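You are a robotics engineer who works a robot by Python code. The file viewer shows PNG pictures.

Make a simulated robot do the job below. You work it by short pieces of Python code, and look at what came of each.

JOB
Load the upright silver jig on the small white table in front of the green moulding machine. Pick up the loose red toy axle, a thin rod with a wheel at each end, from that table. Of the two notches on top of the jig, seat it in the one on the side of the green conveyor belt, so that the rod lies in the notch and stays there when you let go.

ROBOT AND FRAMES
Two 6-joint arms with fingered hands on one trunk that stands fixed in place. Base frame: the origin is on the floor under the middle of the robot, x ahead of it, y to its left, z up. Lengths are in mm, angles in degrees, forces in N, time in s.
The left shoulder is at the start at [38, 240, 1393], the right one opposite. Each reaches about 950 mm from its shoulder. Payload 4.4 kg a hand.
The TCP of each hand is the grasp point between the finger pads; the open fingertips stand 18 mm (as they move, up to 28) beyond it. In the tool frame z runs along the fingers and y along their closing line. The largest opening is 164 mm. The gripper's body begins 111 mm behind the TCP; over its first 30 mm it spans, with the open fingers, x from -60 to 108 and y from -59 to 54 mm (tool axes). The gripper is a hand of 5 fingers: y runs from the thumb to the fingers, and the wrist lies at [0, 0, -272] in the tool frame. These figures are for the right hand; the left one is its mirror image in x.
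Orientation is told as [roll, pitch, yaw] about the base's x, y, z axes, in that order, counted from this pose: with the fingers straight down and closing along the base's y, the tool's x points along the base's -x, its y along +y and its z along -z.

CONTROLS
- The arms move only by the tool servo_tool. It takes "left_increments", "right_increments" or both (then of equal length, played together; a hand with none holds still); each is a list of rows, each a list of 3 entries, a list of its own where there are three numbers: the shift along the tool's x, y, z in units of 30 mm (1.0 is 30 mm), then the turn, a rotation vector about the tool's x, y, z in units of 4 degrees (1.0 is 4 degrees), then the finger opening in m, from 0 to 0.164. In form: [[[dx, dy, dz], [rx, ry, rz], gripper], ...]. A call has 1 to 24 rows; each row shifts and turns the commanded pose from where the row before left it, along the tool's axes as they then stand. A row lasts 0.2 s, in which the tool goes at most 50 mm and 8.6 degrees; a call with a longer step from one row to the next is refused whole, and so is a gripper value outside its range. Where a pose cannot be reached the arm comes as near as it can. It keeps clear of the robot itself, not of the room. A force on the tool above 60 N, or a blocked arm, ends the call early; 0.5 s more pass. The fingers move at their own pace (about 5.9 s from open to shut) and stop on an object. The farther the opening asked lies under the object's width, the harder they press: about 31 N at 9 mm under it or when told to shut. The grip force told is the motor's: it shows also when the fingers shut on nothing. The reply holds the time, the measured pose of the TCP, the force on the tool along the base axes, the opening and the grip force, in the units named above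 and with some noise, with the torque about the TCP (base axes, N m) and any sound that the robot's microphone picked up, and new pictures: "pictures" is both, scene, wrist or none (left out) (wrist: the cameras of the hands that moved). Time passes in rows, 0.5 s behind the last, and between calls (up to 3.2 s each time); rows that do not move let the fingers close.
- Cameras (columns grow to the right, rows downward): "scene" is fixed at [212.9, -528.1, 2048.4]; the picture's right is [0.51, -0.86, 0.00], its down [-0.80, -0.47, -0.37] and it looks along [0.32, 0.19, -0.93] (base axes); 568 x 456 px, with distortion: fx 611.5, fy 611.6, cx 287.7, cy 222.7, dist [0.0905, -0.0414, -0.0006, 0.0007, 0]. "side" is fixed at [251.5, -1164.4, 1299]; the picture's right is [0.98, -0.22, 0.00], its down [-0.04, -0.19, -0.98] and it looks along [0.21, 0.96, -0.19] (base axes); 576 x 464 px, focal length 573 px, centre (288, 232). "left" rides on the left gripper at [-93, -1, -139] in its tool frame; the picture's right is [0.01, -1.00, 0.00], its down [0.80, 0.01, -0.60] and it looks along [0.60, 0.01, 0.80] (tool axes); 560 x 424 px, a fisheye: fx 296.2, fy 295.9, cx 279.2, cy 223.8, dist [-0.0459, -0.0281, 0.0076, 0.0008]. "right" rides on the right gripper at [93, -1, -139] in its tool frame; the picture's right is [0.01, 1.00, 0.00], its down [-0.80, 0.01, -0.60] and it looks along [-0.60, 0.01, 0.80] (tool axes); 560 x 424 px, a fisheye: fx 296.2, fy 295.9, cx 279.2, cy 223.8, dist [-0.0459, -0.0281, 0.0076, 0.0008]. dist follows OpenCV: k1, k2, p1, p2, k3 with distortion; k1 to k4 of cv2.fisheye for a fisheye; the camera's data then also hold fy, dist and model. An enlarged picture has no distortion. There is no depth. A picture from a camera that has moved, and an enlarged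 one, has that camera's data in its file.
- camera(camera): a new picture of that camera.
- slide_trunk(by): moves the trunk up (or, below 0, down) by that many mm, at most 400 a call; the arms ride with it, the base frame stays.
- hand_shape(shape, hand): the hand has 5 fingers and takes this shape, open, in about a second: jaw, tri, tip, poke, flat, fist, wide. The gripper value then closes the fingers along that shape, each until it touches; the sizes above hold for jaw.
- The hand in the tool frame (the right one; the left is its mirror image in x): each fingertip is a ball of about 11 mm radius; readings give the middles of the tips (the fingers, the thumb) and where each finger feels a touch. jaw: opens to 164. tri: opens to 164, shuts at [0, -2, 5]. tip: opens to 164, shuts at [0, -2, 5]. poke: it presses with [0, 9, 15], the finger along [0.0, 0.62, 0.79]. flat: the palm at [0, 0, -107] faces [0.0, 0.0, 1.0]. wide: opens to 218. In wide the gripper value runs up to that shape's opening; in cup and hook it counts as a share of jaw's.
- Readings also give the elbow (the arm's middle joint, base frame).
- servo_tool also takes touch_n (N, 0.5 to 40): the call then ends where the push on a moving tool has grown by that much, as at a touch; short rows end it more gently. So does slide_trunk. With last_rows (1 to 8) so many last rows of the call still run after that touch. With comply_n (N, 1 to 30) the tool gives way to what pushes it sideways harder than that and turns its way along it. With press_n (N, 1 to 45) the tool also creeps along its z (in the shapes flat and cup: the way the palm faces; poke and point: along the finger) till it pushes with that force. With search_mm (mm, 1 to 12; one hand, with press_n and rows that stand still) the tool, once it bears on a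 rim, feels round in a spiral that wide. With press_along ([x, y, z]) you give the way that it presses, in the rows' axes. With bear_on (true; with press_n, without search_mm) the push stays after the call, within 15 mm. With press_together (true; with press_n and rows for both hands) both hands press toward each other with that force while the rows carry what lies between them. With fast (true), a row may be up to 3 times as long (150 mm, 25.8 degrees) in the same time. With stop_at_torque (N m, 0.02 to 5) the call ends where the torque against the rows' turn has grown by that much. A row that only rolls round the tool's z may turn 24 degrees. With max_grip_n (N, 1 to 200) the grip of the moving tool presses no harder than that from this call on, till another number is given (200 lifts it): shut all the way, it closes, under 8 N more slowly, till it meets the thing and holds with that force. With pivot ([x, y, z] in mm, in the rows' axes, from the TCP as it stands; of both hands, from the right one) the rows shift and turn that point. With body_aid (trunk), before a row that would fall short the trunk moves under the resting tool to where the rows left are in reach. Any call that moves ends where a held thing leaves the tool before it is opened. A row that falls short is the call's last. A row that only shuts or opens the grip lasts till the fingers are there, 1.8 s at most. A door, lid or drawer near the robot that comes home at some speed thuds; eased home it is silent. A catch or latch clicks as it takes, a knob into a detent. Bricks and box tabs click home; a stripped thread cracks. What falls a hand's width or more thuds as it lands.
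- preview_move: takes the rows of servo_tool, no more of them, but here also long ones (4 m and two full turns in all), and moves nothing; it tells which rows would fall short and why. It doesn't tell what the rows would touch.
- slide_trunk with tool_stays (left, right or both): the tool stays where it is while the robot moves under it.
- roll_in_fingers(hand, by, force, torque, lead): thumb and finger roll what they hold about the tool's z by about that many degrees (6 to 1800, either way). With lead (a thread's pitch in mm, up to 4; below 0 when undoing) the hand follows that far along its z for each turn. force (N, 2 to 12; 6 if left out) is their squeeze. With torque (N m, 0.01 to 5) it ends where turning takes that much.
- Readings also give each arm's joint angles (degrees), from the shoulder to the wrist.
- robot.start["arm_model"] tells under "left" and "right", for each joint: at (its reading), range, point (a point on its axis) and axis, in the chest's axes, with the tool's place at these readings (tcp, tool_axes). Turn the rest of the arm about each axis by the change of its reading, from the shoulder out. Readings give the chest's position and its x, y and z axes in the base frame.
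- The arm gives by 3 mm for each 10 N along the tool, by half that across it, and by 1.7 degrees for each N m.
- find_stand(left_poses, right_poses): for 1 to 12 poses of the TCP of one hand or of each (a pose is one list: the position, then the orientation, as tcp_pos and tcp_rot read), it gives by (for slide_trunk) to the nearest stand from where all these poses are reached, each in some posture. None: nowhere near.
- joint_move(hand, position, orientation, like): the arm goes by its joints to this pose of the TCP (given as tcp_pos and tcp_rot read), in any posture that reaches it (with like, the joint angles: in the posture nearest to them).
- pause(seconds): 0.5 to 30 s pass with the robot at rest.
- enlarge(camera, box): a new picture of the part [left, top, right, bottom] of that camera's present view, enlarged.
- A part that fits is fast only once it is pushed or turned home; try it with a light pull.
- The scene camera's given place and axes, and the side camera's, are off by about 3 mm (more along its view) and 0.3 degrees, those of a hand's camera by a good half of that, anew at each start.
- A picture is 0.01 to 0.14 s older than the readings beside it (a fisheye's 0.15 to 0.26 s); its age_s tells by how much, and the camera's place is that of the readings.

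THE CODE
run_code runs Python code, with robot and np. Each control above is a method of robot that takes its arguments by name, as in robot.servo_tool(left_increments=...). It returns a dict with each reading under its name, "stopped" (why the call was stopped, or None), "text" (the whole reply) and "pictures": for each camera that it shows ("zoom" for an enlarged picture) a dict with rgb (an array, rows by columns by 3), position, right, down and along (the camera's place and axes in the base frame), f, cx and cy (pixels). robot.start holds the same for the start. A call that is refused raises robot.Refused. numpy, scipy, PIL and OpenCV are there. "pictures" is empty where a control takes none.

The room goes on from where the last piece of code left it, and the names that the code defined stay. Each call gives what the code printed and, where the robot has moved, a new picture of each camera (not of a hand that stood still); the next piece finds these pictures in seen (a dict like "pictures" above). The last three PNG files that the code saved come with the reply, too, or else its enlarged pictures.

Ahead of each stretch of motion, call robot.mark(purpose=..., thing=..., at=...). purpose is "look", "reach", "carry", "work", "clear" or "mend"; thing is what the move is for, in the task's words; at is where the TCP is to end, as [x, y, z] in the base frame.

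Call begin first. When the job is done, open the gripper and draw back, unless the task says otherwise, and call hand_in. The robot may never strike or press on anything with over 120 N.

Request:
begin()

```text
The code runs in /workdir/runs/start0.
time_s: 0.0
left_tcp_pos: [652.8, 240.4, 1025.2]
left_tcp_rot: [0.0, 0.1, 0.0]
left_contact_force: [0.1, -0.3, -0.2]
left_wrist_torque: [0.03, -0.01, 0.03]
left_finger_gap: 163.7
left_grip_force: 0.0
left_shape: jaw
left_fingertips: [[-43.0, 93.4, 5.4], [-13.5, 92.8, 5.9], [14.4, 93.0, 6.9], [43.1, 93.3, 5.9], [-0.5, -97.7, 4.0]]
left_joint angles: [52.3, 14.7, 0.0, 62.0, 17.0, -112.3, 98.8]
left_elbow: [336.8, 279.9, 1204.1]
right_tcp_pos: [376.8, -440.3, 1321.9]
right_tcp_rot: [-0.1, 0.0, 0.0]
right_contact_force: [-0.7, -0.5, 0.7]
right_wrist_torque: [0.01, -0.01, 0.01]
right_finger_gap: 163.9
right_grip_force: 0.1
right_shape: jaw
right_fingertips: [[43.4, 92.9, 6.9], [14.3, 92.4, 7.0], [-14.1, 92.8, 7.4], [-42.8, 93.0, 7.5], [0.5, -95.9, 3.8]]
right_joint angles: [2.2, 135.2, 0.0, 107.9, -45.9, 79.0, 103.4]
right_elbow: [44.0, -488.8, 1638.0]
trunk travel left (down, up): [-637.0, 105.0]
chest position: [9.2, -2.0, 1384.4]
chest axes: [[1.0, -0.0004, -0.0082], [0.0004, 1.0, 0.0016], [0.0082, -0.0016, 1.0]]
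at 0 s; pictures: scene, right, left, side
```

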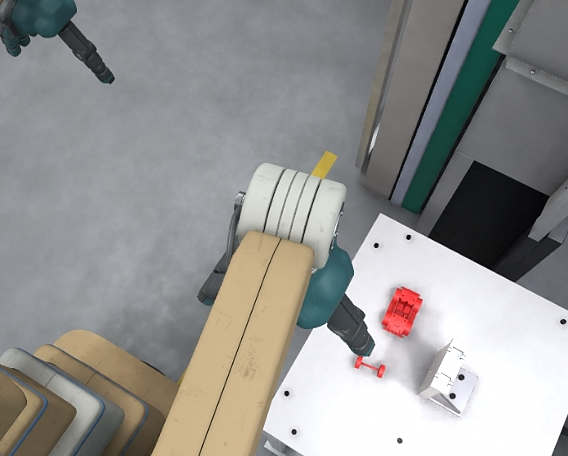

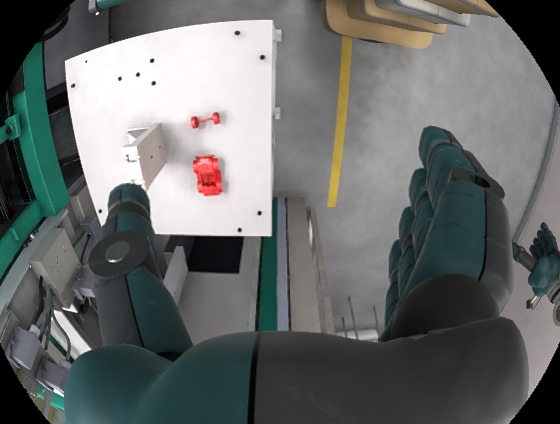

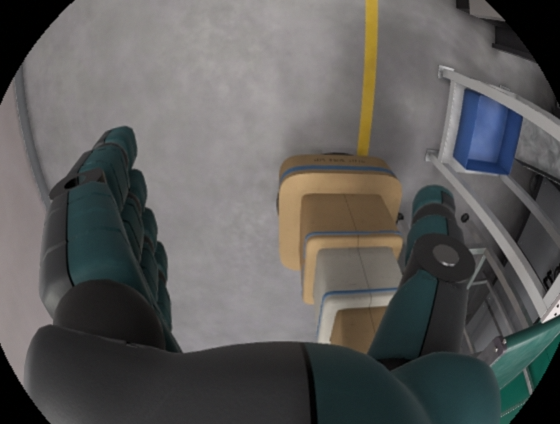

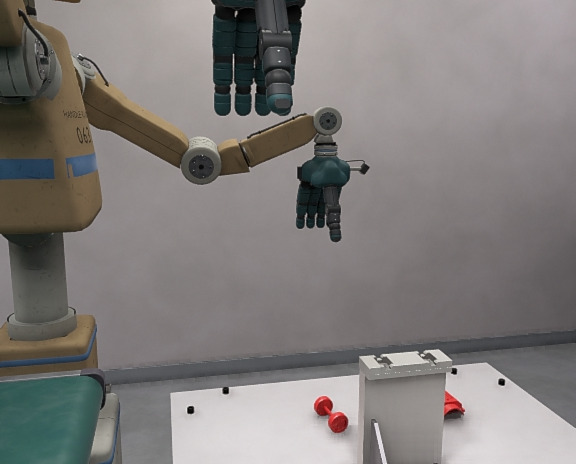

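```python
import json
s=robot.start
print(s.keys())
for k,v in s['pictures'].items():
    print(k,{a:(b if a!='rgb' else b.shape) for a,b in v.items()})
print(s['arm_model'])
from PIL import Image
def save(r,name):
    Image.fromarray(r['pictures']['zoom']['rgb']).save(name)
z1=robot.enlarge(camera='scene',box=[340,320,500,440]); save(z1,'z1.png')
z2=robot.enlarge(camera='side',box=[300,330,480,464]); save(z2,'z2.png')
z3=robot.enlarge(camera='right',box=[110,95,240,205]); save(z3,'z3.png')
print(z1['text'])
for z in (z1,z2,z3):
    print({a:(b if a!='rgb' else b.shape) for a,b in z['pictures']['zoom'].items()})
```

```text
dict_keys(['stopped', 'text', 'time_s', 'left_tcp_pos', 'left_tcp_rot', 'left_contact_force', 'left_wrist_torque', 'left_finger_gap', 'left_grip_force', 'left_shape', 'left_fingertips', 'left_joint angles', 'left_elbow', 'right_tcp_pos', 'right_tcp_rot', 'right_contact_force', 'right_wrist_torque', 'right_finger_gap', 'right_grip_force', 'right_shape', 'right_fingertips', 'right_joint angles', 'right_elbow', 'trunk travel left (down, up)', 'chest position', 'chest axes', 'pictures', 'arm_model'])
scene {'position': array([ 212.9, -528.1, 2048.4]), 'right': array([ 0.5056, -0.8628,  0.    ]), 'down': array([-0.8013, -0.4696, -0.3707]), 'along': array([ 0.3198,  0.1874, -0.9288]), 'f': 611.5, 'cx': 287.7, 'cy': 222.7, 'fy': 611.6, 'dist': array([ 0.0905, -0.0414, -0.0006,  0.0007,  0.    ]), 'model': 'radial', 'age_s': 0.03, 'rgb': (456, 568, 3)}
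right {'position': array([ 284.1, -443.1, 1460.7]), 'right': array([-0.0131,  0.9999, -0.0022]), 'down': array([0.7995, 0.0118, 0.6006]), 'along': array([ 0.6006,  0.0061, -0.7995]), 'f': 296.2, 'cx': 279.2, 'cy': 223.8, 'fy': 295.9, 'dist': array([-0.0459, -0.0281,  0.0076,  0.0008]), 'model': 'fisheye', 'age_s': 0.207, 'rgb': (424, 560, 3)}
left {'position': array([ 746.6,  239.9, 1165.1]), 'right': array([-1.260e-02, -9.999e-01,  3.000e-04]), 'down': array([-0.7998,  0.0102,  0.6002]), 'along': array([-0.6001,  0.0073, -0.7999]), 'f': 296.2, 'cx': 279.2, 'cy': 223.8, 'fy': 295.9, 'dist': array([-0.0459, -0.0281,  0.0076,  0.0008]), 'model': 'fisheye', 'age_s': 0.228, 'rgb': (424, 560, 3)}
side {'position': array([  251.5, -1164.4,  1299. ]), 'right': array([ 0.9766, -0.2153,  0.    ]), 'down': array([-0.0409, -0.1857, -0.9818]), 'along': array([ 0.2114,  0.9587, -0.1902]), 'f': 572.7, 'cx': 288.0, 'cy': 232.0, 'age_s': 0.05, 'rgb': (464, 576, 3)}
{'left': {'at': [52.28, 14.71, 0.0, 61.96, 17.0, -112.32, 98.82], 'range': [[-66.0, 170.0], [-23.0, 147.0], [0.0, 0.0], [2.0, 144.0], [-164.0, 164.0], [-115.0, 115.0], [-172.0, 172.0]], 'point': [[11.7, 172.6, 0.9], [28.5, 242.2, 8.7], [112.7, 256.8, -54.1], [327.9, 283.9, -177.2], [435.7, 276.4, -163.4], [637.5, 245.2, -76.4], [638.2, 245.1, -131.4]], 'axis': [[0.0017, -0.9558, -0.294], [0.6073, -0.2326, 0.7597], [0.0, 0.0, 0.0], [-0.0326, -0.9627, -0.2686], [-0.9091, 0.1403, -0.3922], [-0.1526, -0.9883, 0.0003], [-0.0132, 0.0024, 0.9999]], 'slides': [False, False, False, False, False, False, False], 'tcp': [641.1, 244.6, -348.3], 'tool_axes': [[-0.9999, -0.0007, -0.0132], [-0.0006, 1.0, -0.0024], [0.0132, -0.0024, -0.9999]]}, 'right': {'at': [2.2, 135.25, 0.0, 107.89, -45.94, 79.01, 103.36], 'range': [[-66.0, 170.0], [-23.0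, 147.0], [0.0, 0.0], [2.0, 144.0], [-164.0, 164.0], [-115.0, 115.0], [-172.0, 172.0]], 'point': [[11.7, -168.2, 1.4], [12.6, -240.2, 1.5], [10.2, -314.8, 76.9], [35.5, -488.4, 254.2], [144.3, -485.3, 256.9], [356.8, -434.9, 217.4], [357.6, -435.1, 162.4]], 'axis': [[-0.0018, -0.9549, 0.297], [-0.999, -0.0114, -0.0427], [0.0, 0.0, 0.0], [-0.0381, 0.7111, 0.7021], [0.9576, 0.2269, -0.1778], [-0.2318, 0.9727, -0.0073], [0.0144, -0.004, -0.9999]], 'slides': [False, False, False, False, False, False, False], 'tcp': [360.8, -436.0, -54.5], 'tool_axes': [[-0.9999, -0.0008, -0.0144], [-0.0008, 1.0, -0.004], [0.0144, -0.004, -0.9999]]}}
3.60 times; it has an f, cx and cy of its own
{'position': array([ 212.9, -528.1, 2048.4]), 'right': array([ 0.5056, -0.8628,  0.    ]), 'down': array([-0.8013, -0.4696, -0.3707]), 'along': array([ 0.3198,  0.1874, -0.9288]), 'f': 2198.9, 'cx': -185.9, 'cy': -333.0, 'age_s': 0.03, 'rgb': (453, 568, 3)}
{'position': array([  251.5, -1164.4,  1299. ]), 'right': array([ 0.9766, -0.2153,  0.    ]), 'down': array([-0.0409, -0.1857, -0.9818]), 'along': array([ 0.2114,  0.9587, -0.1902]), 'f': 1832.7, 'cx': -38.4, 'cy': -278.4, 'age_s': 0.05, 'rgb': (464, 576, 3)}
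{'position': array([ 284.1, -443.1, 1460.7]), 'right': array([-0.0131,  0.9999, -0.0022]), 'down': array([0.7995, 0.0118, 0.6006]), 'along': array([ 0.6006,  0.0061, -0.7995]), 'f': 939.8, 'cx': 685.3, 'cy': 571.1, 'age_s': 0.207, 'rgb': (560, 560, 3)}
at 0 s; pictures: z1.png, z2.png, z3.png
```

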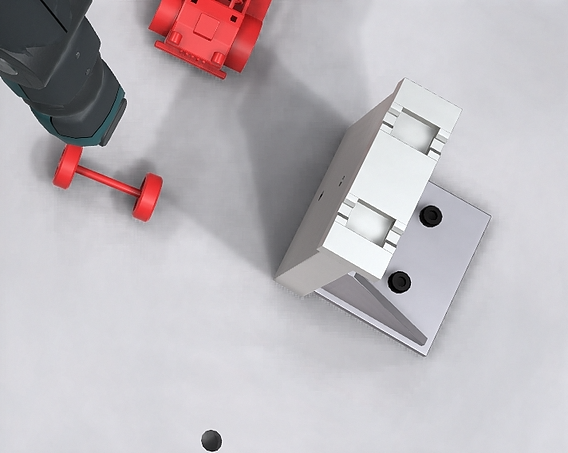

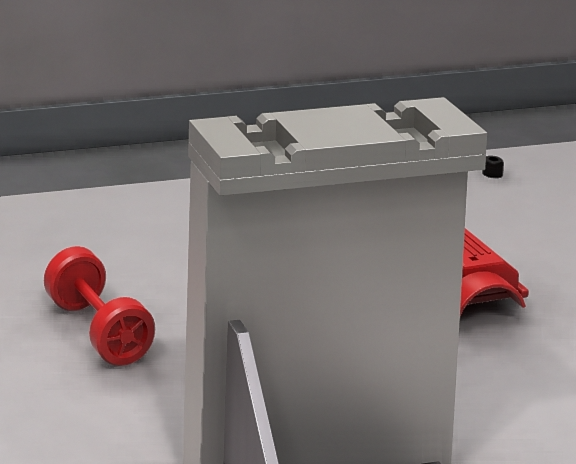

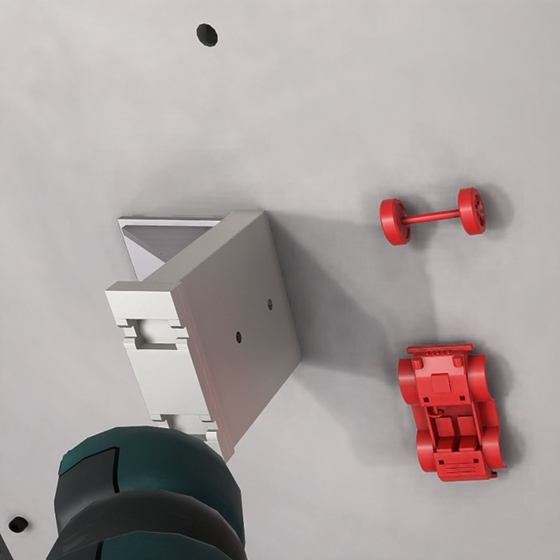

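```python
a=robot.enlarge(camera='side',box=[0,300,200,464]); save(a,'z1.png')
b=robot.enlarge(camera='right',box=[0,0,280,212]); save(b,'z2.png')
c=robot.enlarge(camera='right',box=[140,160,400,350]); save(c,'z3.png')
```

```text
at 0 s; pictures: z1.png, z2.png, z3.png
```

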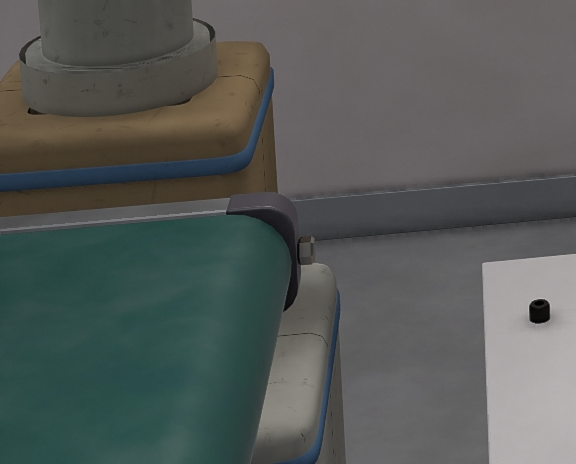

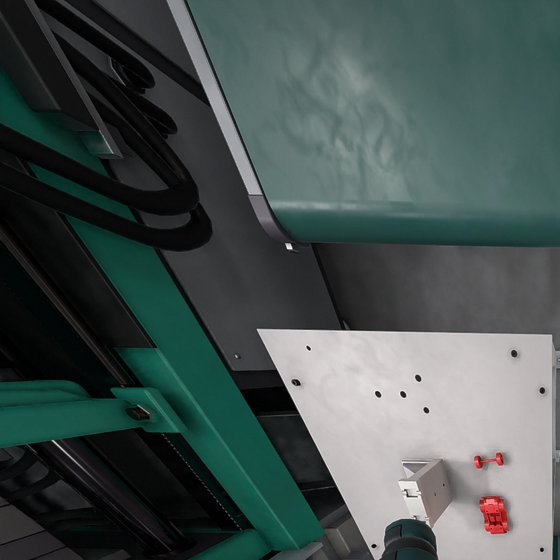

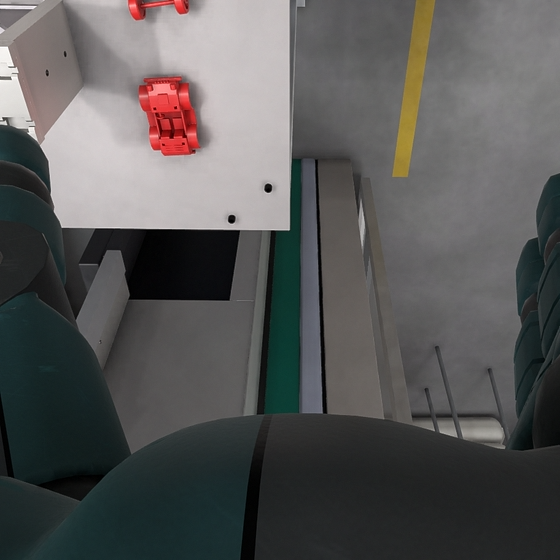

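```python
J1=robot.enlarge(camera='scene',box=[405,335,500,411]); save(J1,'j1.png')
J2=robot.enlarge(camera='side',box=[355,325,455,405]); save(J2,'j2.png')
J3=robot.enlarge(camera='right',box=[110,135,170,195]); save(J3,'j3.png')
for z in (J1,J2,J3):
    print(z['text'],{a:(b if a!='rgb' else b.shape) for a,b in z['pictures']['zoom'].items()})
```

```text
6.01 times; it has an f, cx and cy of its own {'position': array([ 212.9, -528.1, 2048.4]), 'right': array([ 0.5056, -0.8628,  0.    ]), 'down': array([-0.8013, -0.4696, -0.3707]), 'along': array([ 0.3198,  0.1874, -0.9288]), 'f': 3675.3, 'cx': -694.4, 'cy': -666.8, 'age_s': 0.03, 'rgb': (453, 568, 3)}
5.76 times; it has an f, cx and cy of its own {'position': array([  251.5, -1164.4,  1299. ]), 'right': array([ 0.9766, -0.2153,  0.    ]), 'down': array([-0.0409, -0.1857, -0.9818]), 'along': array([ 0.2114,  0.9587, -0.1902]), 'f': 3298.9, 'cx': -385.9, 'cy': -534.1, 'age_s': 0.05, 'rgb': (464, 576, 3)}
6.33 times; it has an f, cx and cy of its own {'position': array([ 284.1, -443.1, 1460.7]), 'right': array([-0.0131,  0.9999, -0.0022]), 'down': array([0.7995, 0.0118, 0.6006]), 'along': array([ 0.6006,  0.0061, -0.7995]), 'f': 1875.2, 'cx': 1292.7, 'cy': 715.9, 'age_s': 0.207, 'rgb': (560, 560, 3)}
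at 0 s; pictures: j1.png, j2.png, j3.png
```

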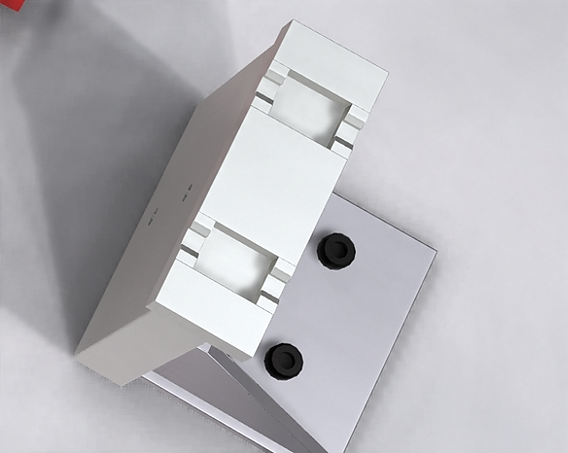

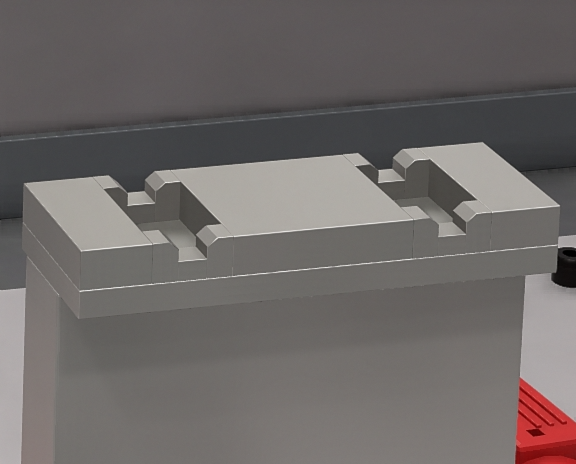

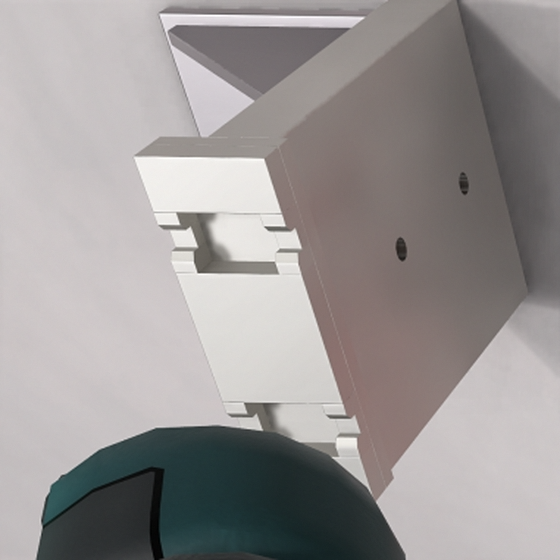

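```python
A1=robot.enlarge(camera='scene',box=[340,342,400,390]); save(A1,'a1.png')
A2=robot.enlarge(camera='side',box=[296,386,366,442]); save(A2,'a2.png')
A3=robot.enlarge(camera='right',box=[180,96,230,146]); save(A3,'a3.png')
for z in (A1,A2,A3):
    print(z['text'],{a:(b if a!='rgb' else b.shape) for a,b in z['pictures']['zoom'].items()})
```

```text
9.52 times; it has an f, cx and cy of its own {'position': array([ 212.9, -528.1, 2048.4]), 'right': array([ 0.5056, -0.8628,  0.    ]), 'down': array([-0.8013, -0.4696, -0.3707]), 'along': array([ 0.3198,  0.1874, -0.9288]), 'f': 5821.4, 'cx': -494.3, 'cy': -1129.0, 'age_s': 0.03, 'rgb': (453, 568, 3)}
8.23 times; it has an f, cx and cy of its own {'position': array([  251.5, -1164.4,  1299. ]), 'right': array([ 0.9766, -0.2153,  0.    ]), 'down': array([-0.0409, -0.1857, -0.9818]), 'along': array([ 0.2114,  0.9587, -0.1902]), 'f': 4712.7, 'cx': -65.8, 'cy': -1265.6, 'age_s': 0.05, 'rgb': (464, 576, 3)}
7.05 times; it has an f, cx and cy of its own {'position': array([ 284.1, -443.1, 1460.7]), 'right': array([-0.0131,  0.9999, -0.0022]), 'down': array([0.7995, 0.0118, 0.6006]), 'along': array([ 0.6006,  0.0061, -0.7995]), 'f': 2089.1, 'cx': 857.5, 'cy': 1077.6, 'age_s': 0.207, 'rgb': (560, 560, 3)}
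at 0 s; pictures: a1.png, a2.png, a3.png
```

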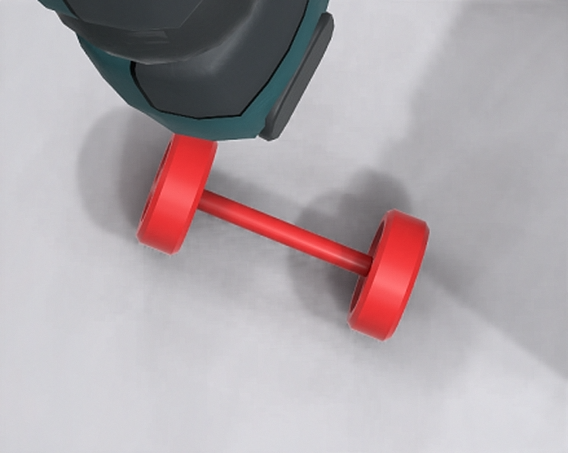

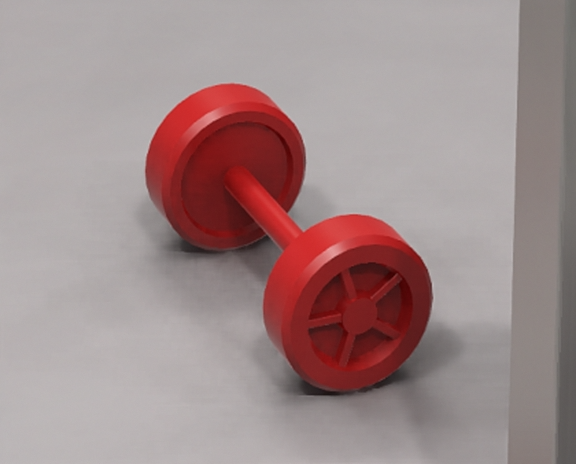

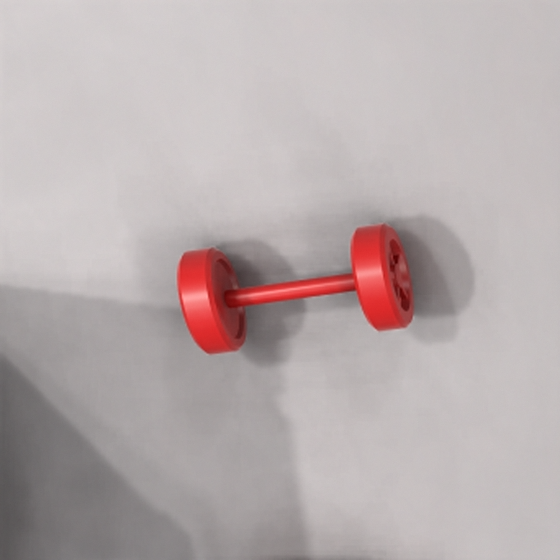

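```python
def cam(z): 
    return z['pictures']['zoom'] if 'pictures' in z else z
def ray(c,uv):
    c=cam(c)
    d=c['along']+c['right']*(uv[0]-c['cx'])/c['f']+c['down']*(uv[1]-c['cy'])/c['f']
    return np.array(c['position'],float),d/np.linalg.norm(d)
def tri(obs):
    A=np.zeros((3,3));b=np.zeros(3)
    rs=[ray(c,uv) for c,uv in obs]
    for p,d in rs:
        M=np.eye(3)-np.outer(d,d);A+=M;b+=M@p
    x=np.linalg.solve(A,b)
    return x,[round(float(np.linalg.norm(np.cross(x-p,d))),1) for p,d in rs]
def proj(c,P):
    c=cam(c);q=np.array(P,float)-c['position']
    return np.stack([c['cx']+c['f']*(q@c['right'])/(q@c['along']),c['cy']+c['f']*(q@c['down'])/(q@c['along'])],-1)
def onz(c,uv,z):
    p,d=ray(c,uv);return p+d*(z-p[2])/d[2]
np.set_printoptions(precision=1,suppress=True)
print('near+y',tri([(J1,(157,303)),(J2,(25,184)),(J3,(264,158))]))
print('near-y',tri([(J1,(253,357)),(J2,(81,250)),(J3,(134,156))]))
print('far-y',tri([(J1,(389,71)),(J2,(559,205))]))
print('far+y',tri([(J1,(293,19)),(J2,(484,142))]))
print('wheel+y',tri([(A1,(178,188)),(A2,(225,167)),(A3,(382,277))]))
print('wheel-y',tri([(A1,(389,274)),(A2,(347,303)),(A3,(211,300))]))
for pair in [((A1,(178,188)),(A2,(225,167))),((A2,(225,167)),(A3,(382,277)))]:
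    print(tri(pair))
```

```text
near+y (array([ 431.4, -660. , 1070.5]), [4.0, 3.4, 1.1])
near-y (array([ 431.4, -687.3, 1070.5]), [3.9, 3.3, 1.2])
far-y (array([ 516.9, -686.8, 1069.4]), [3.5, 3.5])
far+y (array([ 516.9, -659. , 1069.4]), [3.8, 3.8])
wheel+y (array([ 427.5, -550.6,  961.9]), [4.2, 2.9, 2.1])
wheel-y (array([ 433.3, -591.3,  961.9]), [4.2, 3.0, 1.9])
(array([ 427.8, -548.5,  960.2]), [3.3, 3.3])
(array([ 428.9, -552.7,  962.5]), [1.0, 1.0])
at 0 s; pictures: none, as the robot has not moved
```

```python
import cv2
def projraw(c,P):
    q=np.array(P,float)-c['position']
    x,y,z=q@c['right'],q@c['down'],q@c['along']
    m=c.get('model')
    if m=='fisheye':
        r=np.hypot(x,y);th=np.arctan2(r,z);k=c['dist']
        td=th*(1+k[0]*th**2+k[1]*th**4+k[2]*th**6+k[3]*th**8)
        return np.array([c['cx']+c['f']*td*x/r,c['cy']+c['fy']*td*y/r])
    x/=z;y/=z
    if m=='radial':
        k1,k2,p1,p2,k3=c['dist'];r2=x*x+y*y;g=1+k1*r2+k2*r2**2+k3*r2**3
        x,y=x*g+2*p1*x*y+p2*(r2+2*x*x),y*g+p1*(r2+2*y*y)+2*p2*x*y
    return np.array([c['cx']+c['f']*x,c['cy']+c.get('fy',c['f'])*y])
def zoomat(name,P,half,c=None):
    if c is None: c=robot.camera(camera=name)['pictures'][name]
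    u,v=projraw(c,P);H,W=c['rgb'].shape[:2]
    box=[int(max(0,u-half)),int(max(0,v-half)),int(min(W,u+half)),int(min(H,v+half))]
    return robot.enlarge(camera=name,box=box)['pictures']['zoom']
S=robot.start['pictures']
T={}
for nm,P in dict(far=onz(S['side'],(478,370),950),near=onz(S['side'],(196,398),950)).items():
    print(nm,P)
    for cn in ('scene','side','right'):
        T[nm,cn]=zoomat(cn,P,40 if cn!='right' else 28,S[cn])
for i,cn in enumerate(('scene','side','right')):
    Image.fromarray(np.hstack([T['near',cn]['rgb'],T['far',cn]['rgb']])).save(f't{i}.png')
```

```text
far [ 681.3 -475.4  950. ]
near [ 282.9 -473.8  950. ]
at 0 s; pictures: t0.png, t1.png, t2.png
```

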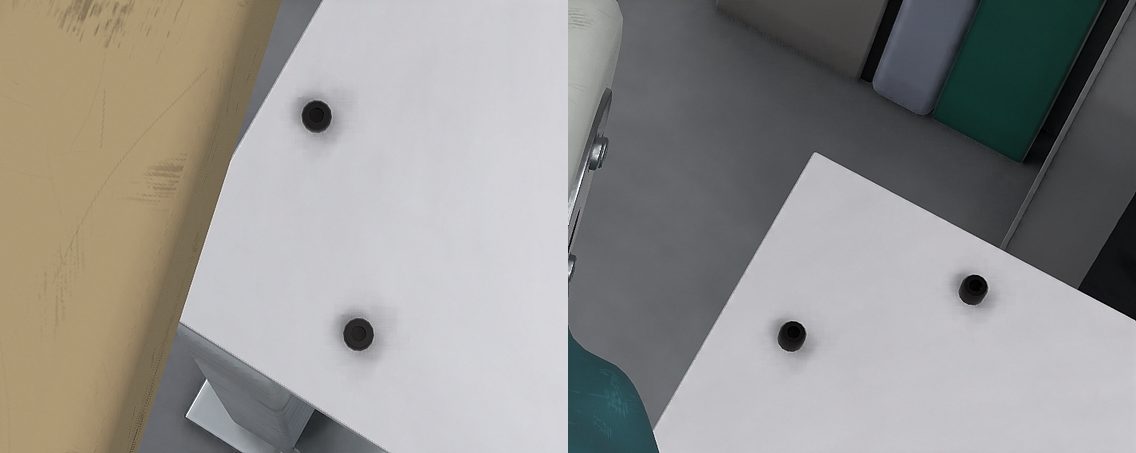

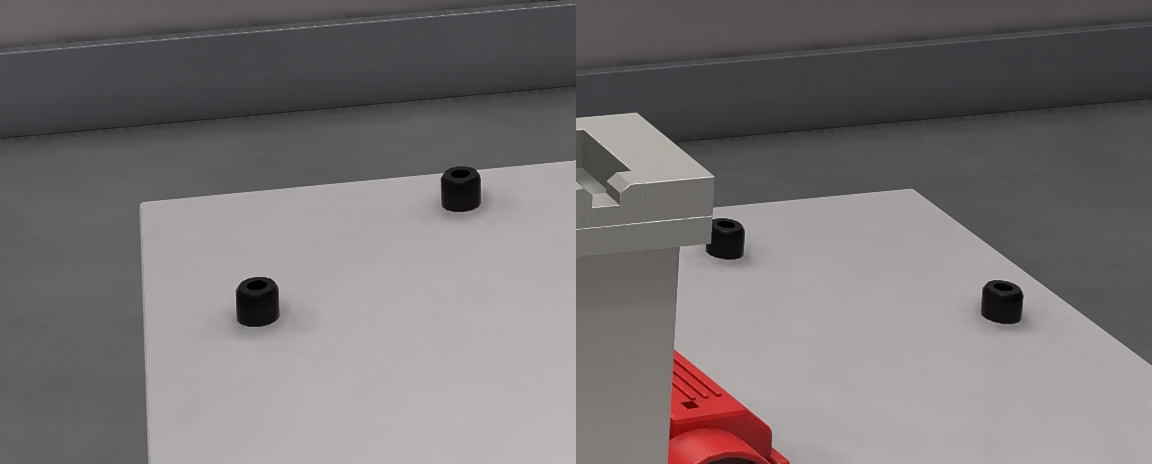

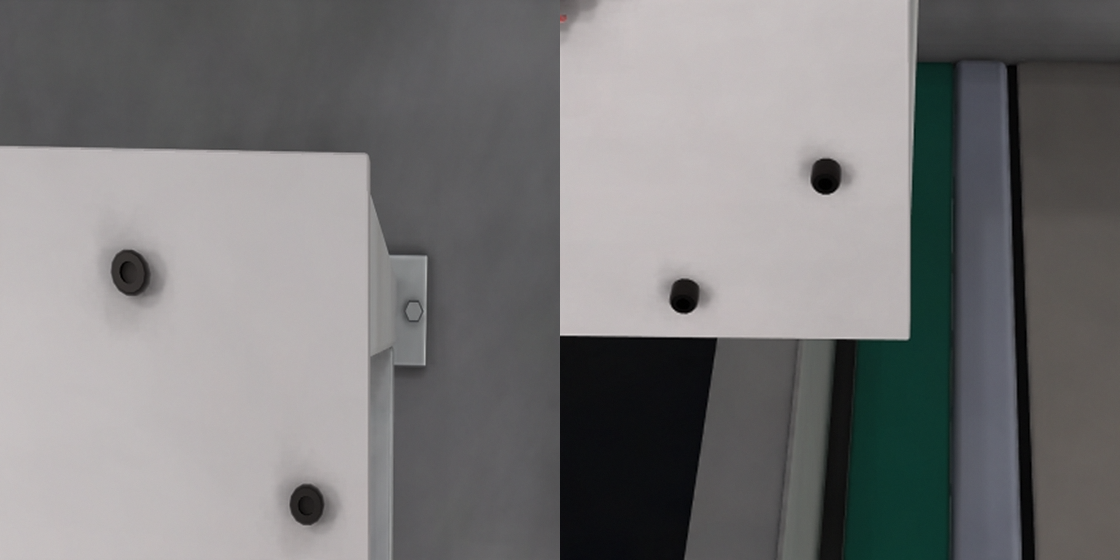

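```python
from scipy.optimize import least_squares
from scipy.spatial.transform import Rotation as Ro
def blob(c,uv,r=35,th=90):
    g=cam(c)['rgb'].mean(2);u,v=map(int,uv)
    m=g[v-r:v+r,u-r:u+r]<th;ys,xs=np.nonzero(m)
    return (xs.mean()+u-r+0.5,ys.mean()+v-r+0.5)
OBS=[]
def ob(pt,cn,c,uv): OBS.append((pt,cn,cam(c),np.array(uv,float)))
for pt,nm,uvs in [('s1','near',[(358,334),(257,301),(130,272)]),('s2','near',[(316,116),(461,189),(307,504)]),
                  ('s3','far',[(791-568,336),None,(825-560,176)]),('s4','far',[(973-568,289),(1002-576,302),(684-560,296)])]:
    for cn,uv in zip(('scene','side','right'),uvs):
        if uv is None: continue
        b=blob(T[nm,cn],uv,r=30,th=60 if (pt,cn)==('s2','side') else 100); ob(pt,cn,T[nm,cn],b)
ob('s3','side',T['far','side'],(725-576,239))
ob('cf','scene',T['far','scene'],(814-568,152));ob('cf','side',T['far','side'],(913-576,189));ob('cf','right',T['far','right'],(910-560,340))
ob('cn','side',T['near','side'],(141,202));ob('cn','right',T['near','right'],(369,153))
for pt,l in {'jn+':[(157,303),(25,184),(264,158)],'jn-':[(253,357),(81,250),(134,156)],'jf-':[(389,71),(559,205)],'jf+':[(293,19),(484,142)]}.items():
    for cn,c,uv in zip(('scene','side','right'),(J1,J2,J3),l): ob(pt,cn,c,uv)
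for pt,l in {'w+':[(178,188),(225,167),(382,277)],'w-':[(389,274),(347,303),(211,300)]}.items():
    for cn,c,uv in zip(('scene','side','right'),(A1,A2,A3),l): ob(pt,cn,c,uv)
def corr(c,p):
    R=np.stack([c['right'],c['down'],c['along']],1)
    U,_,Vt=np.linalg.svd(R);R=U@Vt
    R2=R@Ro.from_rotvec(np.radians(p[3:6])).as_matrix()
    d=dict(c);d['position']=c['position']+R@p[:3];d['right'],d['down'],d['along']=R2.T
    return d
CN=['scene','side','right']
def bundle():
    pts=sorted({o[0] for o in OBS})
    X0=np.array([tri([(o[2],o[3]) for o in OBS if o[0]==p])[0] for p in pts])
    sig=np.array([2,2,4,.2,.2,.2]*2+[1.1,1.1,2,.11,.11,.11])
    def f(x):
        r=list(x[:18]/sig)
        for pt,cn,c,uv in OBS:
            i=CN.index(cn);cc=corr(c,x[6*i:6*i+6]);P=x[18+3*pts.index(pt):][:3]
            r+=list((proj(cc,P)-uv)/c['f']*((P-c['position'])@c['along'])/0.3)
        return np.array(r)
    res=least_squares(f,np.r_[np.zeros(18),X0.ravel()])
    cov=np.linalg.inv(res.jac.T@res.jac);sd=np.sqrt(np.diag(cov))
    CP={cn:res.x[6*i:6*i+6] for i,cn in enumerate(CN)}
    PT={p:res.x[18+3*i:21+3*i] for i,p in enumerate(pts)}
    print('rms',np.sqrt(np.mean(res.fun[18:]**2))*0.3)
    for cn in CN: print(cn,np.round(CP[cn],2).tolist())
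    for i,p in enumerate(pts): print(p,PT[p],sd[18+3*i:21+3*i])
    return CP,PT
CP,PT=bundle()
J2c=corr(cam(J2),CP['side']);J1c=corr(cam(J1),CP['scene'])
def ony(c,uv,y):
    p,d=ray(c,uv);return p+d*(y-p[1])/d[1]
for uv in [(167,241),(179,250),(179,262),(207,259),(207,247),(217,237)]:
    print(uv,ony(J2c,uv,PT['jn-'][1]))
z3c=corr(cam(z3),CP['right'])
for uv in [(407,349),(473,346),(440,480),(497,477)]:
    print('car',onz(z3c,uv,960))
A3c=corr(cam(A3),CP['right']);A1c=corr(cam(A1),CP['scene']);A2c=corr(cam(A2),CP['side'])
print('mm/px',np.linalg.norm(PT['w-']-A1c['position'])/A1c['f'],(PT['w-']-A1c['position'])@A1c['along']/A1c['f'])
```

```text
rms 0.10950113833497671
scene [1.23, 0.03, 1.75, 0.03, 0.24, -0.15]
side [-1.41, 1.61, 0.69, -0.03, -0.06, -0.1]
right [0.24, 0.54, -1.26, 0.04, -0.01, -0.01]
cf [ 704.2 -455.5  949.2] [2.5 1.5 3.1]
cn [ 249.5 -454.7  949.2] [1.5 1.4 3. ]
jf+ [ 517.1 -661.8 1069.9] [1.6 1.5 2.2]
jf- [ 517.1 -689.5 1070.1] [1.6 1.5 2.1]
jn+ [ 432.  -662.2 1069.9] [1.4 1.4 2.1]
jn- [ 432.  -689.6 1070.1] [1.4 1.5 2.1]
s1 [ 272.6 -512.9  952.7] [1.4 1.3 2.8]
s2 [ 319.8 -471.   952.8] [1.4 1.3 2.9]
s3 [ 638.8 -480.   953. ] [2.2 1.4 2.9]
s4 [ 684.7 -525.1  953.1] [2.4 1.5 2.9]
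w+ [ 428.1 -552.8  961.3] [1.5 1.4 2.7]
w- [ 433.9 -593.5  961.4] [1.5 1.4 2.7]
(167, 241) [ 446.9 -689.6 1070.3]
(179, 250) [ 449.1 -689.6 1068.5]
(179, 262) [ 449.2 -689.6 1066.4]
(207, 259) [ 454.  -689.6 1066.4]
(207, 247) [ 454.  -689.6 1068.5]
(217, 237) [ 455.6 -689.6 1070.1]
car [ 505.1 -599.2  960. ]
car [ 502.8 -561.5  960. ]
car [ 591.7 -592.9  960. ]
car [ 589.  -557.1  960. ]
mm/px 0.19055272145973526 0.1832540651477855
at 0 s; pictures: none, as the robot has not moved
```

```python
R0=np.diag([-1.,1,-1])
def Rof(rpy): return Ro.from_euler('xyz',rpy,degrees=True).as_matrix()@R0
def rows_from(p,R,poses):
    rows=[];p=np.array(p,float)
    for q,Q,g in poses:
        d=R.T@(np.array(q)-p)/30; w=np.degrees(Ro.from_matrix(R.T@Q).as_rotvec())/4
        rows.append([d.tolist(),w.tolist(),float(g)]);p=np.array(q,float);R=Q
    return rows
def ease(n):
    t=np.arange(1,n+1)/n;return t*t*(3-2*t)
def bez(ctrl,s):
    c=[np.array(x,float) for x in ctrl]
    while len(c)>1: c=[(1-s)*a+s*b for a,b in zip(c[:-1],c[1:])]
    return c[0]
def path(ctrl,Ra,Rb,n,g):
    ss=np.linspace(0,1,400);P=np.array([bez(ctrl,s) for s in ss])
    L=np.r_[0,np.cumsum(np.linalg.norm(np.diff(P,axis=0),axis=1))];L=L/L[-1] if L[-1]>0 else ss
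    w=Ro.from_matrix(Ra.T@Rb).as_rotvec()
    return [(bez(ctrl,np.interp(e,L,ss)),Ra@Ro.from_rotvec(w*e).as_matrix(),g) for e in ease(n)]
p0=np.array(s['right_tcp_pos']);Rs=Rof(s['right_tcp_rot'])
PRE=np.array([431,-573,1100.])
pp=path([p0,[425,-560,1230],PRE],Rs,Rof([0,0,8.1]),18,0.070)
more=[([431,-573,975],Rof([0,0,8.1]),.07),([431,-573,1115],Rof([0,0,8.1]),.05),([451.6,-676,1115],Rof([0,0,0]),.05),([451.6,-676,1080],Rof([0,0,0]),.05),([451.6,-676,1180],Rof([0,0,0]),.05)]
print(robot.preview_move(right_increments=rows_from(p0,Rs,pp+more))['text'])
```

```text
right hand would fall short: row 19, 20, 21, 22, 23 (row 19: joint 2 at its end (1 is at the shoulder); short by 122.0 mm and 0.0 degrees; another posture of the arm reaches the last pose; with body_aid the robot looks for a place from which the rows are in reach)
right fingertips at the last pose, as now bent (base frame): [[406.0, -582.0, 1175.0], [435.0, -582.0, 1175.0], [463.0, -582.0, 1175.0], [492.0, -582.0, 1175.0], [449.0, -771.0, 1178.0]]
at 0 s; pictures: scene, side
```

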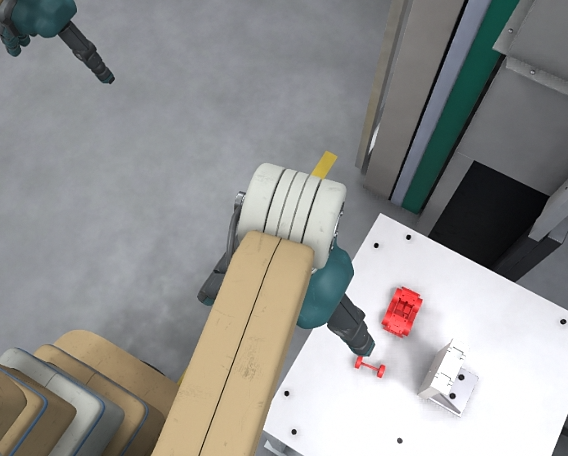

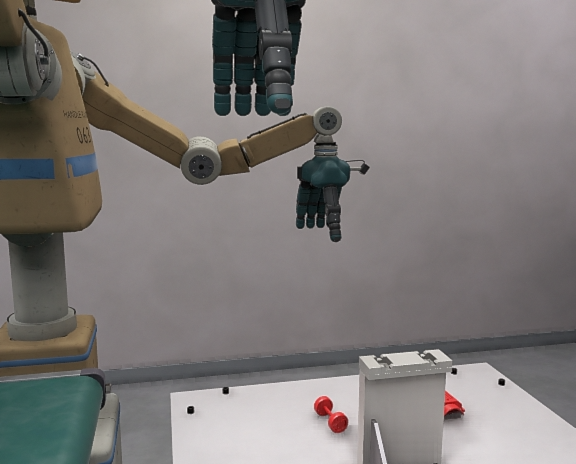

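```python
AM=s['arm_model']['right']
Q0=np.array(AM['at']);RNG=np.array(AM['range'])
CH=np.array(s['chest position']);CA=np.array(s['chest axes']).T
def fk(q,dz=0,ch=None,ca=None):
    ch=CH+[0,0,dz] if ch is None else ch; ca=CA if ca is None else ca
    R=np.eye(3);t=np.zeros(3);pts=[]
    for i in range(7):
        p=np.array(AM['point'][i]);a=np.array(AM['axis'][i])
        pts.append(ca@(R@p+t)+ch)
        if i==2: continue
        Ri=Ro.from_rotvec(a*np.radians(q[i]-Q0[i])).as_matrix()
        t=R@(p-Ri@p)+t;R=R@Ri
    return ca@(R@np.array(AM['tcp'])+t)+ch, ca@R@np.array(AM['tool_axes']).T, np.array(pts)
print(fk(Q0))
IDX=[0,1,3,4,5,6]
def ik(P,Q,q0,dz=0,bounded=True):
    def full(x):
        q=np.zeros(7);q[IDX]=x;return q
    def f(x):
        p,R,_=fk(full(x),dz)
        return np.r_[p-P,np.degrees(Ro.from_matrix(R.T@Q).as_rotvec())*4]
    x0=np.clip(np.array(q0)[IDX],RNG[IDX,0]+.01,RNG[IDX,1]-.01)
    r=least_squares(f,x0,bounds=(RNG[IDX,0],RNG[IDX,1]),max_nfev=60)
    return full(r.x),np.linalg.norm(r.fun)
rng=np.random.default_rng(0)
def allik(P,Q,dz=0,n=24):
    out=[]
    for k in range(n):
        q,e=ik(np.array(P,float),Q,rng.uniform(RNG[:,0],RNG[:,1]),dz)
        if e<.5 and not any(np.abs(q-o).max()<2 for o in out): out.append(q)
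    return out
for dz in (0,-150,-300):
    for nm,P,Q in [('grasp',[431,-573,975],Rof([0,0,8])),('over',[451,-676,1120],Rof([0,0,0]))]:
        print(dz,nm)
        for q in allik(P,Q,dz): print('   ',q,'elbow',fk(q,dz)[2][3])
```

```text
(array([ 369.4, -438.1, 1326.2]), array([[-1., -0.,  0.],
       [-0.,  1., -0.],
       [-0., -0., -1.]]), array([[  20.8, -170.2, 1385.4],
       [  21.7, -242.2, 1385.4],
       [  19.9, -316.9, 1460.7],
       [  46.6, -490.8, 1637.5],
       [ 155.4, -487.8, 1639.3],
       [ 367.6, -437.4, 1598.2],
       [ 368. , -437.5, 1543.2]]))
0 grasp
    [  11.2   59.3    0.    85.4 -121.    98.3   81.4] elbow [ 106.  -543.  1215.8]
    [ 11.3  59.3   0.   85.4  58.9 -98.3 -98.6] elbow [ 106.  -542.9 1215.6]
0 over
    [  27.5   71.1    0.    65.9 -115.9  107.1   74.5] elbow [ 153.8 -565.  1309.1]
    [  27.5   71.1    0.    65.9   64.1 -107.1 -105.5] elbow [ 153.9 -565.  1309. ]
-150 grasp
    [  17.8   74.3    0.    90.7 -104.7  107.1   88.1] elbow [ 115.2 -576.9 1158.6]
    [  17.8   74.3    0.    90.7   75.3 -107.1  -91.8] elbow [ 115.3 -576.9 1158.5]
    [ -48.   145.7    0.    85.8  155.1  -48.5 -118.7] elbow [ 189.8 -467.6 1442.4]
-150 over
    [ -52.3  145.4    0.    50.3  163.7  -78.3 -127. ] elbow [ 196.1 -473.1 1429.4]
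    [-52.3 145.3   0.   50.2 -16.3  78.3  53. ] elbow [ 196.1 -473.2 1429.4]
-300 grasp
    [-27.2 140.7   0.   80.8 -35.1  71.4  67.5] elbow [ 128.1 -476.2 1326.9]
    [ -27.2  140.7    0.    80.8  144.9  -71.4 -112.5] elbow [ 128.1 -476.2 1326.9]
-300 over
at 0 s; pictures: none, as the robot has not moved
```

```python
for zpre in (1100,1130):
    qg,e=ik(np.array([431,-573,zpre]),Rof([0,0,8.1]),[11,59,0,85,-121,98,81]);print(qg,e)
    for t in np.linspace(0,1,11):
        p,R,pts=fk(Q0+(qg-Q0)*t);print(round(t,1),p,Ro.from_matrix(R@R0).as_euler('xyz',degrees=True),'elbow',pts[3],'wrist',pts[5])
b2=robot.enlarge(camera='right',box=[150,0,350,110]); save(b2,'z2.png')
b3=robot.enlarge(camera='left',box=[400,250,560,424]); save(b3,'z3.png')
ac=corr(cam(a),CP['side']);bc=corr(cam(b),CP['right'])
for z in (950,1000,1050,1100):
    print(z,'side',onz(ac,(230,200),z),onz(ac,(305,250),z-20),'right',onz(bc,(248,196),z),onz(bc,(290,246),z-20))
```

```text
[  16.2   72.2    0.    90.6 -107.   105.5   87.3] 2.751163444995391e-13
0.0 [ 369.4 -438.1 1326.2] [-0.1 -0.4  0. ] elbow [  46.6 -490.8 1637.5] wrist [ 367.6 -437.4 1598.2]
0.1 [ 375.6 -464.4 1317.6] [-0.3 -1.6  2. ] elbow [  45.2 -516.7 1609.3] wrist [ 368.  -463.3 1589.4]
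0.2 [ 382.  -489.5 1305.2] [-0.5 -2.6  3.5] elbow [  45.6 -539.3 1578.4] wrist [ 369.3 -487.7 1576.8]
0.3 [ 388.5 -512.7 1289.2] [-0.8 -3.5  4.7] elbow [  47.9 -558.2 1545.3] wrist [ 371.8 -510.3 1560.6]
0.4 [ 395.1 -533.4 1269.8] [-1.  -4.   5.6] elbow [  52.1 -573.2 1510.5] wrist [ 375.7 -530.4 1541. ]
0.5 [ 401.6 -550.9 1247.1] [-1.2 -4.2  6.3] elbow [  58.2 -584.1 1474.4] wrist [ 381.  -547.5 1518.3]
0.6 [ 408.  -564.7 1221.6] [-1.2 -4.1  6.8] elbow [  66.1 -590.8 1437.7] wrist [ 387.9 -561.2 1492.7]
0.7 [ 414.2 -574.2 1193.5] [-1.1 -3.6  7.1] elbow [  75.7 -593.1 1400.7] wrist [ 396.4 -571.  1464.8]
0.8 [ 420.2 -579.  1163.5] [-0.9 -2.8  7.4] elbow [  86.8 -591.  1364.1] wrist [ 406.5 -576.4 1435. ]
0.9 [ 425.8 -578.7 1132.1] [-0.5 -1.6  7.7] elbow [  99.2 -584.5 1328.2] wrist [ 418.  -577.2 1403.9]
1.0 [ 431. -573. 1100.] [0.  0.  8.1] elbow [ 112.6 -573.7 1293.7] wrist [ 430.9 -573.  1371.9]
[  18.2   74.7    0.    90.7 -104.2  107.4   88.1] 2.804339952473137e-13
0.0 [ 369.4 -438.1 1326.2] [-0.1 -0.4  0. ] elbow [  46.6 -490.8 1637.5] wrist [ 367.6 -437.4 1598.2]
0.1 [ 374.9 -463.3 1319.7] [-0.3 -1.5  1.9] elbow [  44.7 -515.7 1610.6] wrist [ 367.5 -462.  1591.5]
0.2 [ 380.6 -487.5 1309.7] [-0.6 -2.5  3.4] elbow [  44.8 -537.5 1581.2] wrist [ 368.4 -485.4 1581.4]
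0.3 [ 386.5 -509.9 1296.4] [-0.9 -3.3  4.6] elbow [  46.9 -556.  1549.8] wrist [ 370.5 -507.1 1567.9]
0.4 [ 392.6 -530.  1279.8] [-1.1 -3.8  5.5] elbow [  51.2 -570.9 1516.7] wrist [ 374.1 -526.6 1551.1]
0.5 [ 398.9 -547.2 1260.2] [-1.2 -4.   6.2] elbow [  57.5 -582.  1482.6] wrist [ 379.3 -543.5 1531.4]
0.6 [ 405.3 -561.  1237.9] [-1.3 -3.9  6.7] elbow [  65.8 -589.2 1447.8] wrist [ 386.2 -557.2 1509.1]
0.7 [ 411.8 -570.9 1213.2] [-1.2 -3.4  7.1] elbow [  76.  -592.4 1412.8] wrist [ 394.9 -567.4 1484.6]
0.8 [ 418.3 -576.4 1186.6] [-0.9 -2.6  7.4] elbow [  87.9 -591.5 1378.2] wrist [ 405.3 -573.7 1458.2]
0.9 [ 424.7 -577.2 1158.6] [-0.5 -1.5  7.7] elbow [ 101.3 -586.5 1344.2] wrist [ 417.3 -575.6 1430.5]
1.0 [ 431. -573. 1130.] [0.  0.  8.1] elbow [ 115.9 -577.4 1311.5] wrist [ 430.9 -573.  1401.9]
Traceback (most recent call last):
  File "code10", line 8, in <module>
    ac=corr(cam(a),CP['side']);bc=corr(cam(b),CP['right'])
                                  ~~~~^^^^^^^^^^^^^^^^^^^^
  File "code7", line 23, in corr
    R=np.stack([c['right'],c['down'],c['along']],1)
                ~^^^^^^^^^
TypeError: tuple indices must be integers or slices, not str
at 0 s; pictures: z2.png, z3.png
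```

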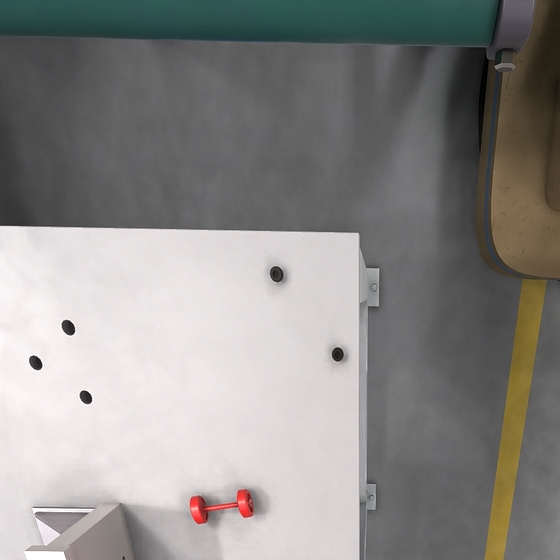

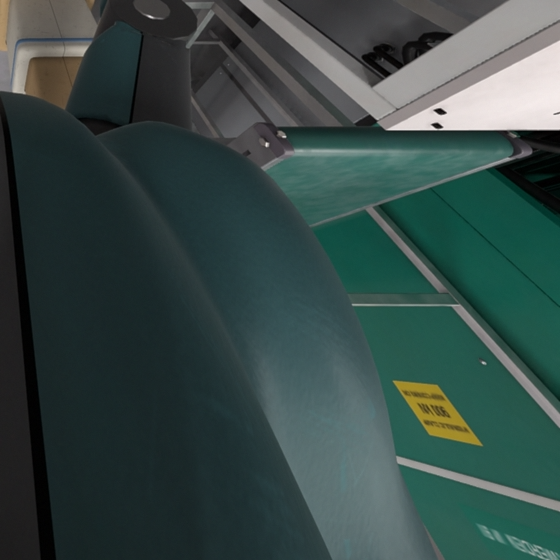

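```python
ac=corr(cam(a),CP['side']);b2c=corr(cam(b2),CP['right'])
P,e=tri([(ac,(306,250)),(b2c,(505,64))]);print('bolt',P,e)
print('rail top',ony(ac,(240,195),P[1]),ony(ac,(0,214),P[1]))
```

```text
bolt [ 163.1 -361.8  919.5] [1.0, 1.0]
rail top [ 132.3 -361.8  952.4] [  21.6 -361.8  953.2]
at 0 s; pictures: none, as the robot has not moved
```

```python
robot.mark(purpose='reach',thing='red toy axle',at=[431,-573,1180])
r=robot.hand_shape(shape='tip',hand='right')
print(r['text'])
```

```text
time_s: 0.9
left_tcp_pos: [652.5, 240.9, 1025.7]
left_tcp_rot: [0.1, 0.1, 0.0]
left_contact_force: [0.3, 0.1, -1.6]
left_wrist_torque: [0.0, 0.02, -0.01]
left_finger_gap: 163.7
left_grip_force: 0.1
left_shape: jaw
left_fingertips: [[-43.0, 93.4, 5.4], [-13.5, 92.8, 5.9], [14.4, 93.0, 6.9], [43.1, 93.3, 5.9], [-0.5, -97.7, 4.0]]
left_joint angles: [52.3, 14.7, 0.0, 62.0, 17.0, -112.4, 98.8]
left_elbow: [336.8, 279.9, 1204.1]
right_tcp_pos: [378.0, -440.6, 1321.6]
right_tcp_rot: [0.0, 0.0, 0.1]
right_contact_force: [-0.4, 0.4, -0.1]
right_wrist_torque: [-0.01, 0.0, 0.0]
right_finger_gap: 163.9
right_grip_force: 0.0
right_shape: tip
right_fingertips: [[43.4, 92.9, 6.9], [14.3, 92.4, 7.0], [-14.1, 92.8, 7.4], [-42.8, 93.0, 7.5], [0.5, -95.9, 3.8]]
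right_joint angles: [1.8, 135.6, 0.0, 107.8, -45.7, 78.7, 103.1]
right_elbow: [46.2, -489.2, 1639.8]
trunk travel left (down, up): [-637.0, 105.0]
chest position: [9.2, -2.1, 1384.4]
chest axes: [[1.0, 0.0, -0.0082], [0.0, 1.0, 0.0017], [0.0082, -0.0017, 1.0]]
at 1 s; pictures: scene, side
```

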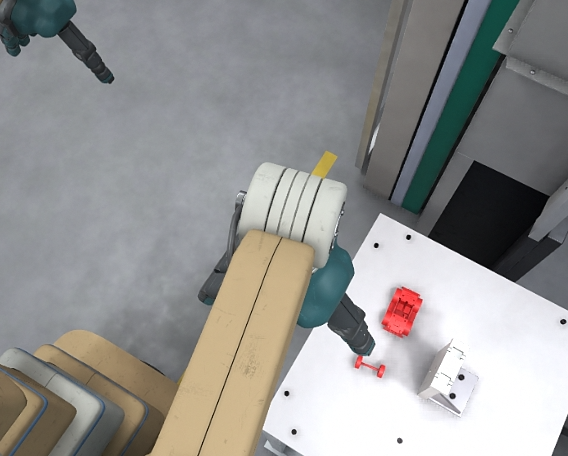

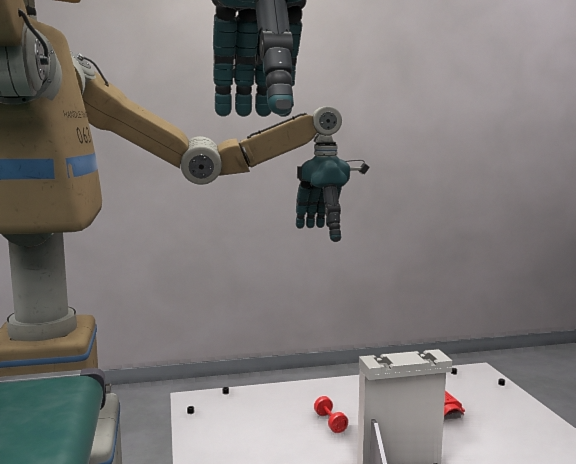

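```python
qg,e=ik(np.array([431,-573,1180.]),Rof([0,0,8.1]),[18,75,0,90,-104,107,88]);print(qg,e)
def show(r):
    for k in ('stopped','time_s','right_tcp_pos','right_tcp_rot','right_contact_force','right_wrist_torque','right_finger_gap','right_grip_force','right_fingertips','right_joint angles','chest position'): print(k,r.get(k))
    for k in r:
        if k not in s and k!='pictures': print('*',k,r[k])
r=robot.joint_move(hand='right',position=[431,-573,1180],orientation=[0,0,8.1],like=qg.tolist())
show(r)
```

```text
[  22.7   78.     0.    90.  -100.6  111.5   88.9] 2.452585914893277e-13
stopped None
time_s 4.5
right_tcp_pos [430.9, -572.4, 1180.1]
right_tcp_rot [0.3, -0.1, 8.3]
right_contact_force [-0.7, 0.3, 0.6]
right_wrist_torque [-0.01, -0.01, 0.01]
right_finger_gap 163.9
right_grip_force 0.1
right_fingertips [[43.4, 92.9, 6.9], [14.3, 92.4, 7.0], [-14.1, 92.8, 7.4], [-42.8, 93.0, 7.5], [0.5, -95.9, 3.8]]
right_joint angles [20.6, 81.0, 0.0, 92.0, -97.3, 109.3, 90.1]
chest position [10.0, -3.2, 1384.5]
at 4 s; pictures: scene, right, side
```

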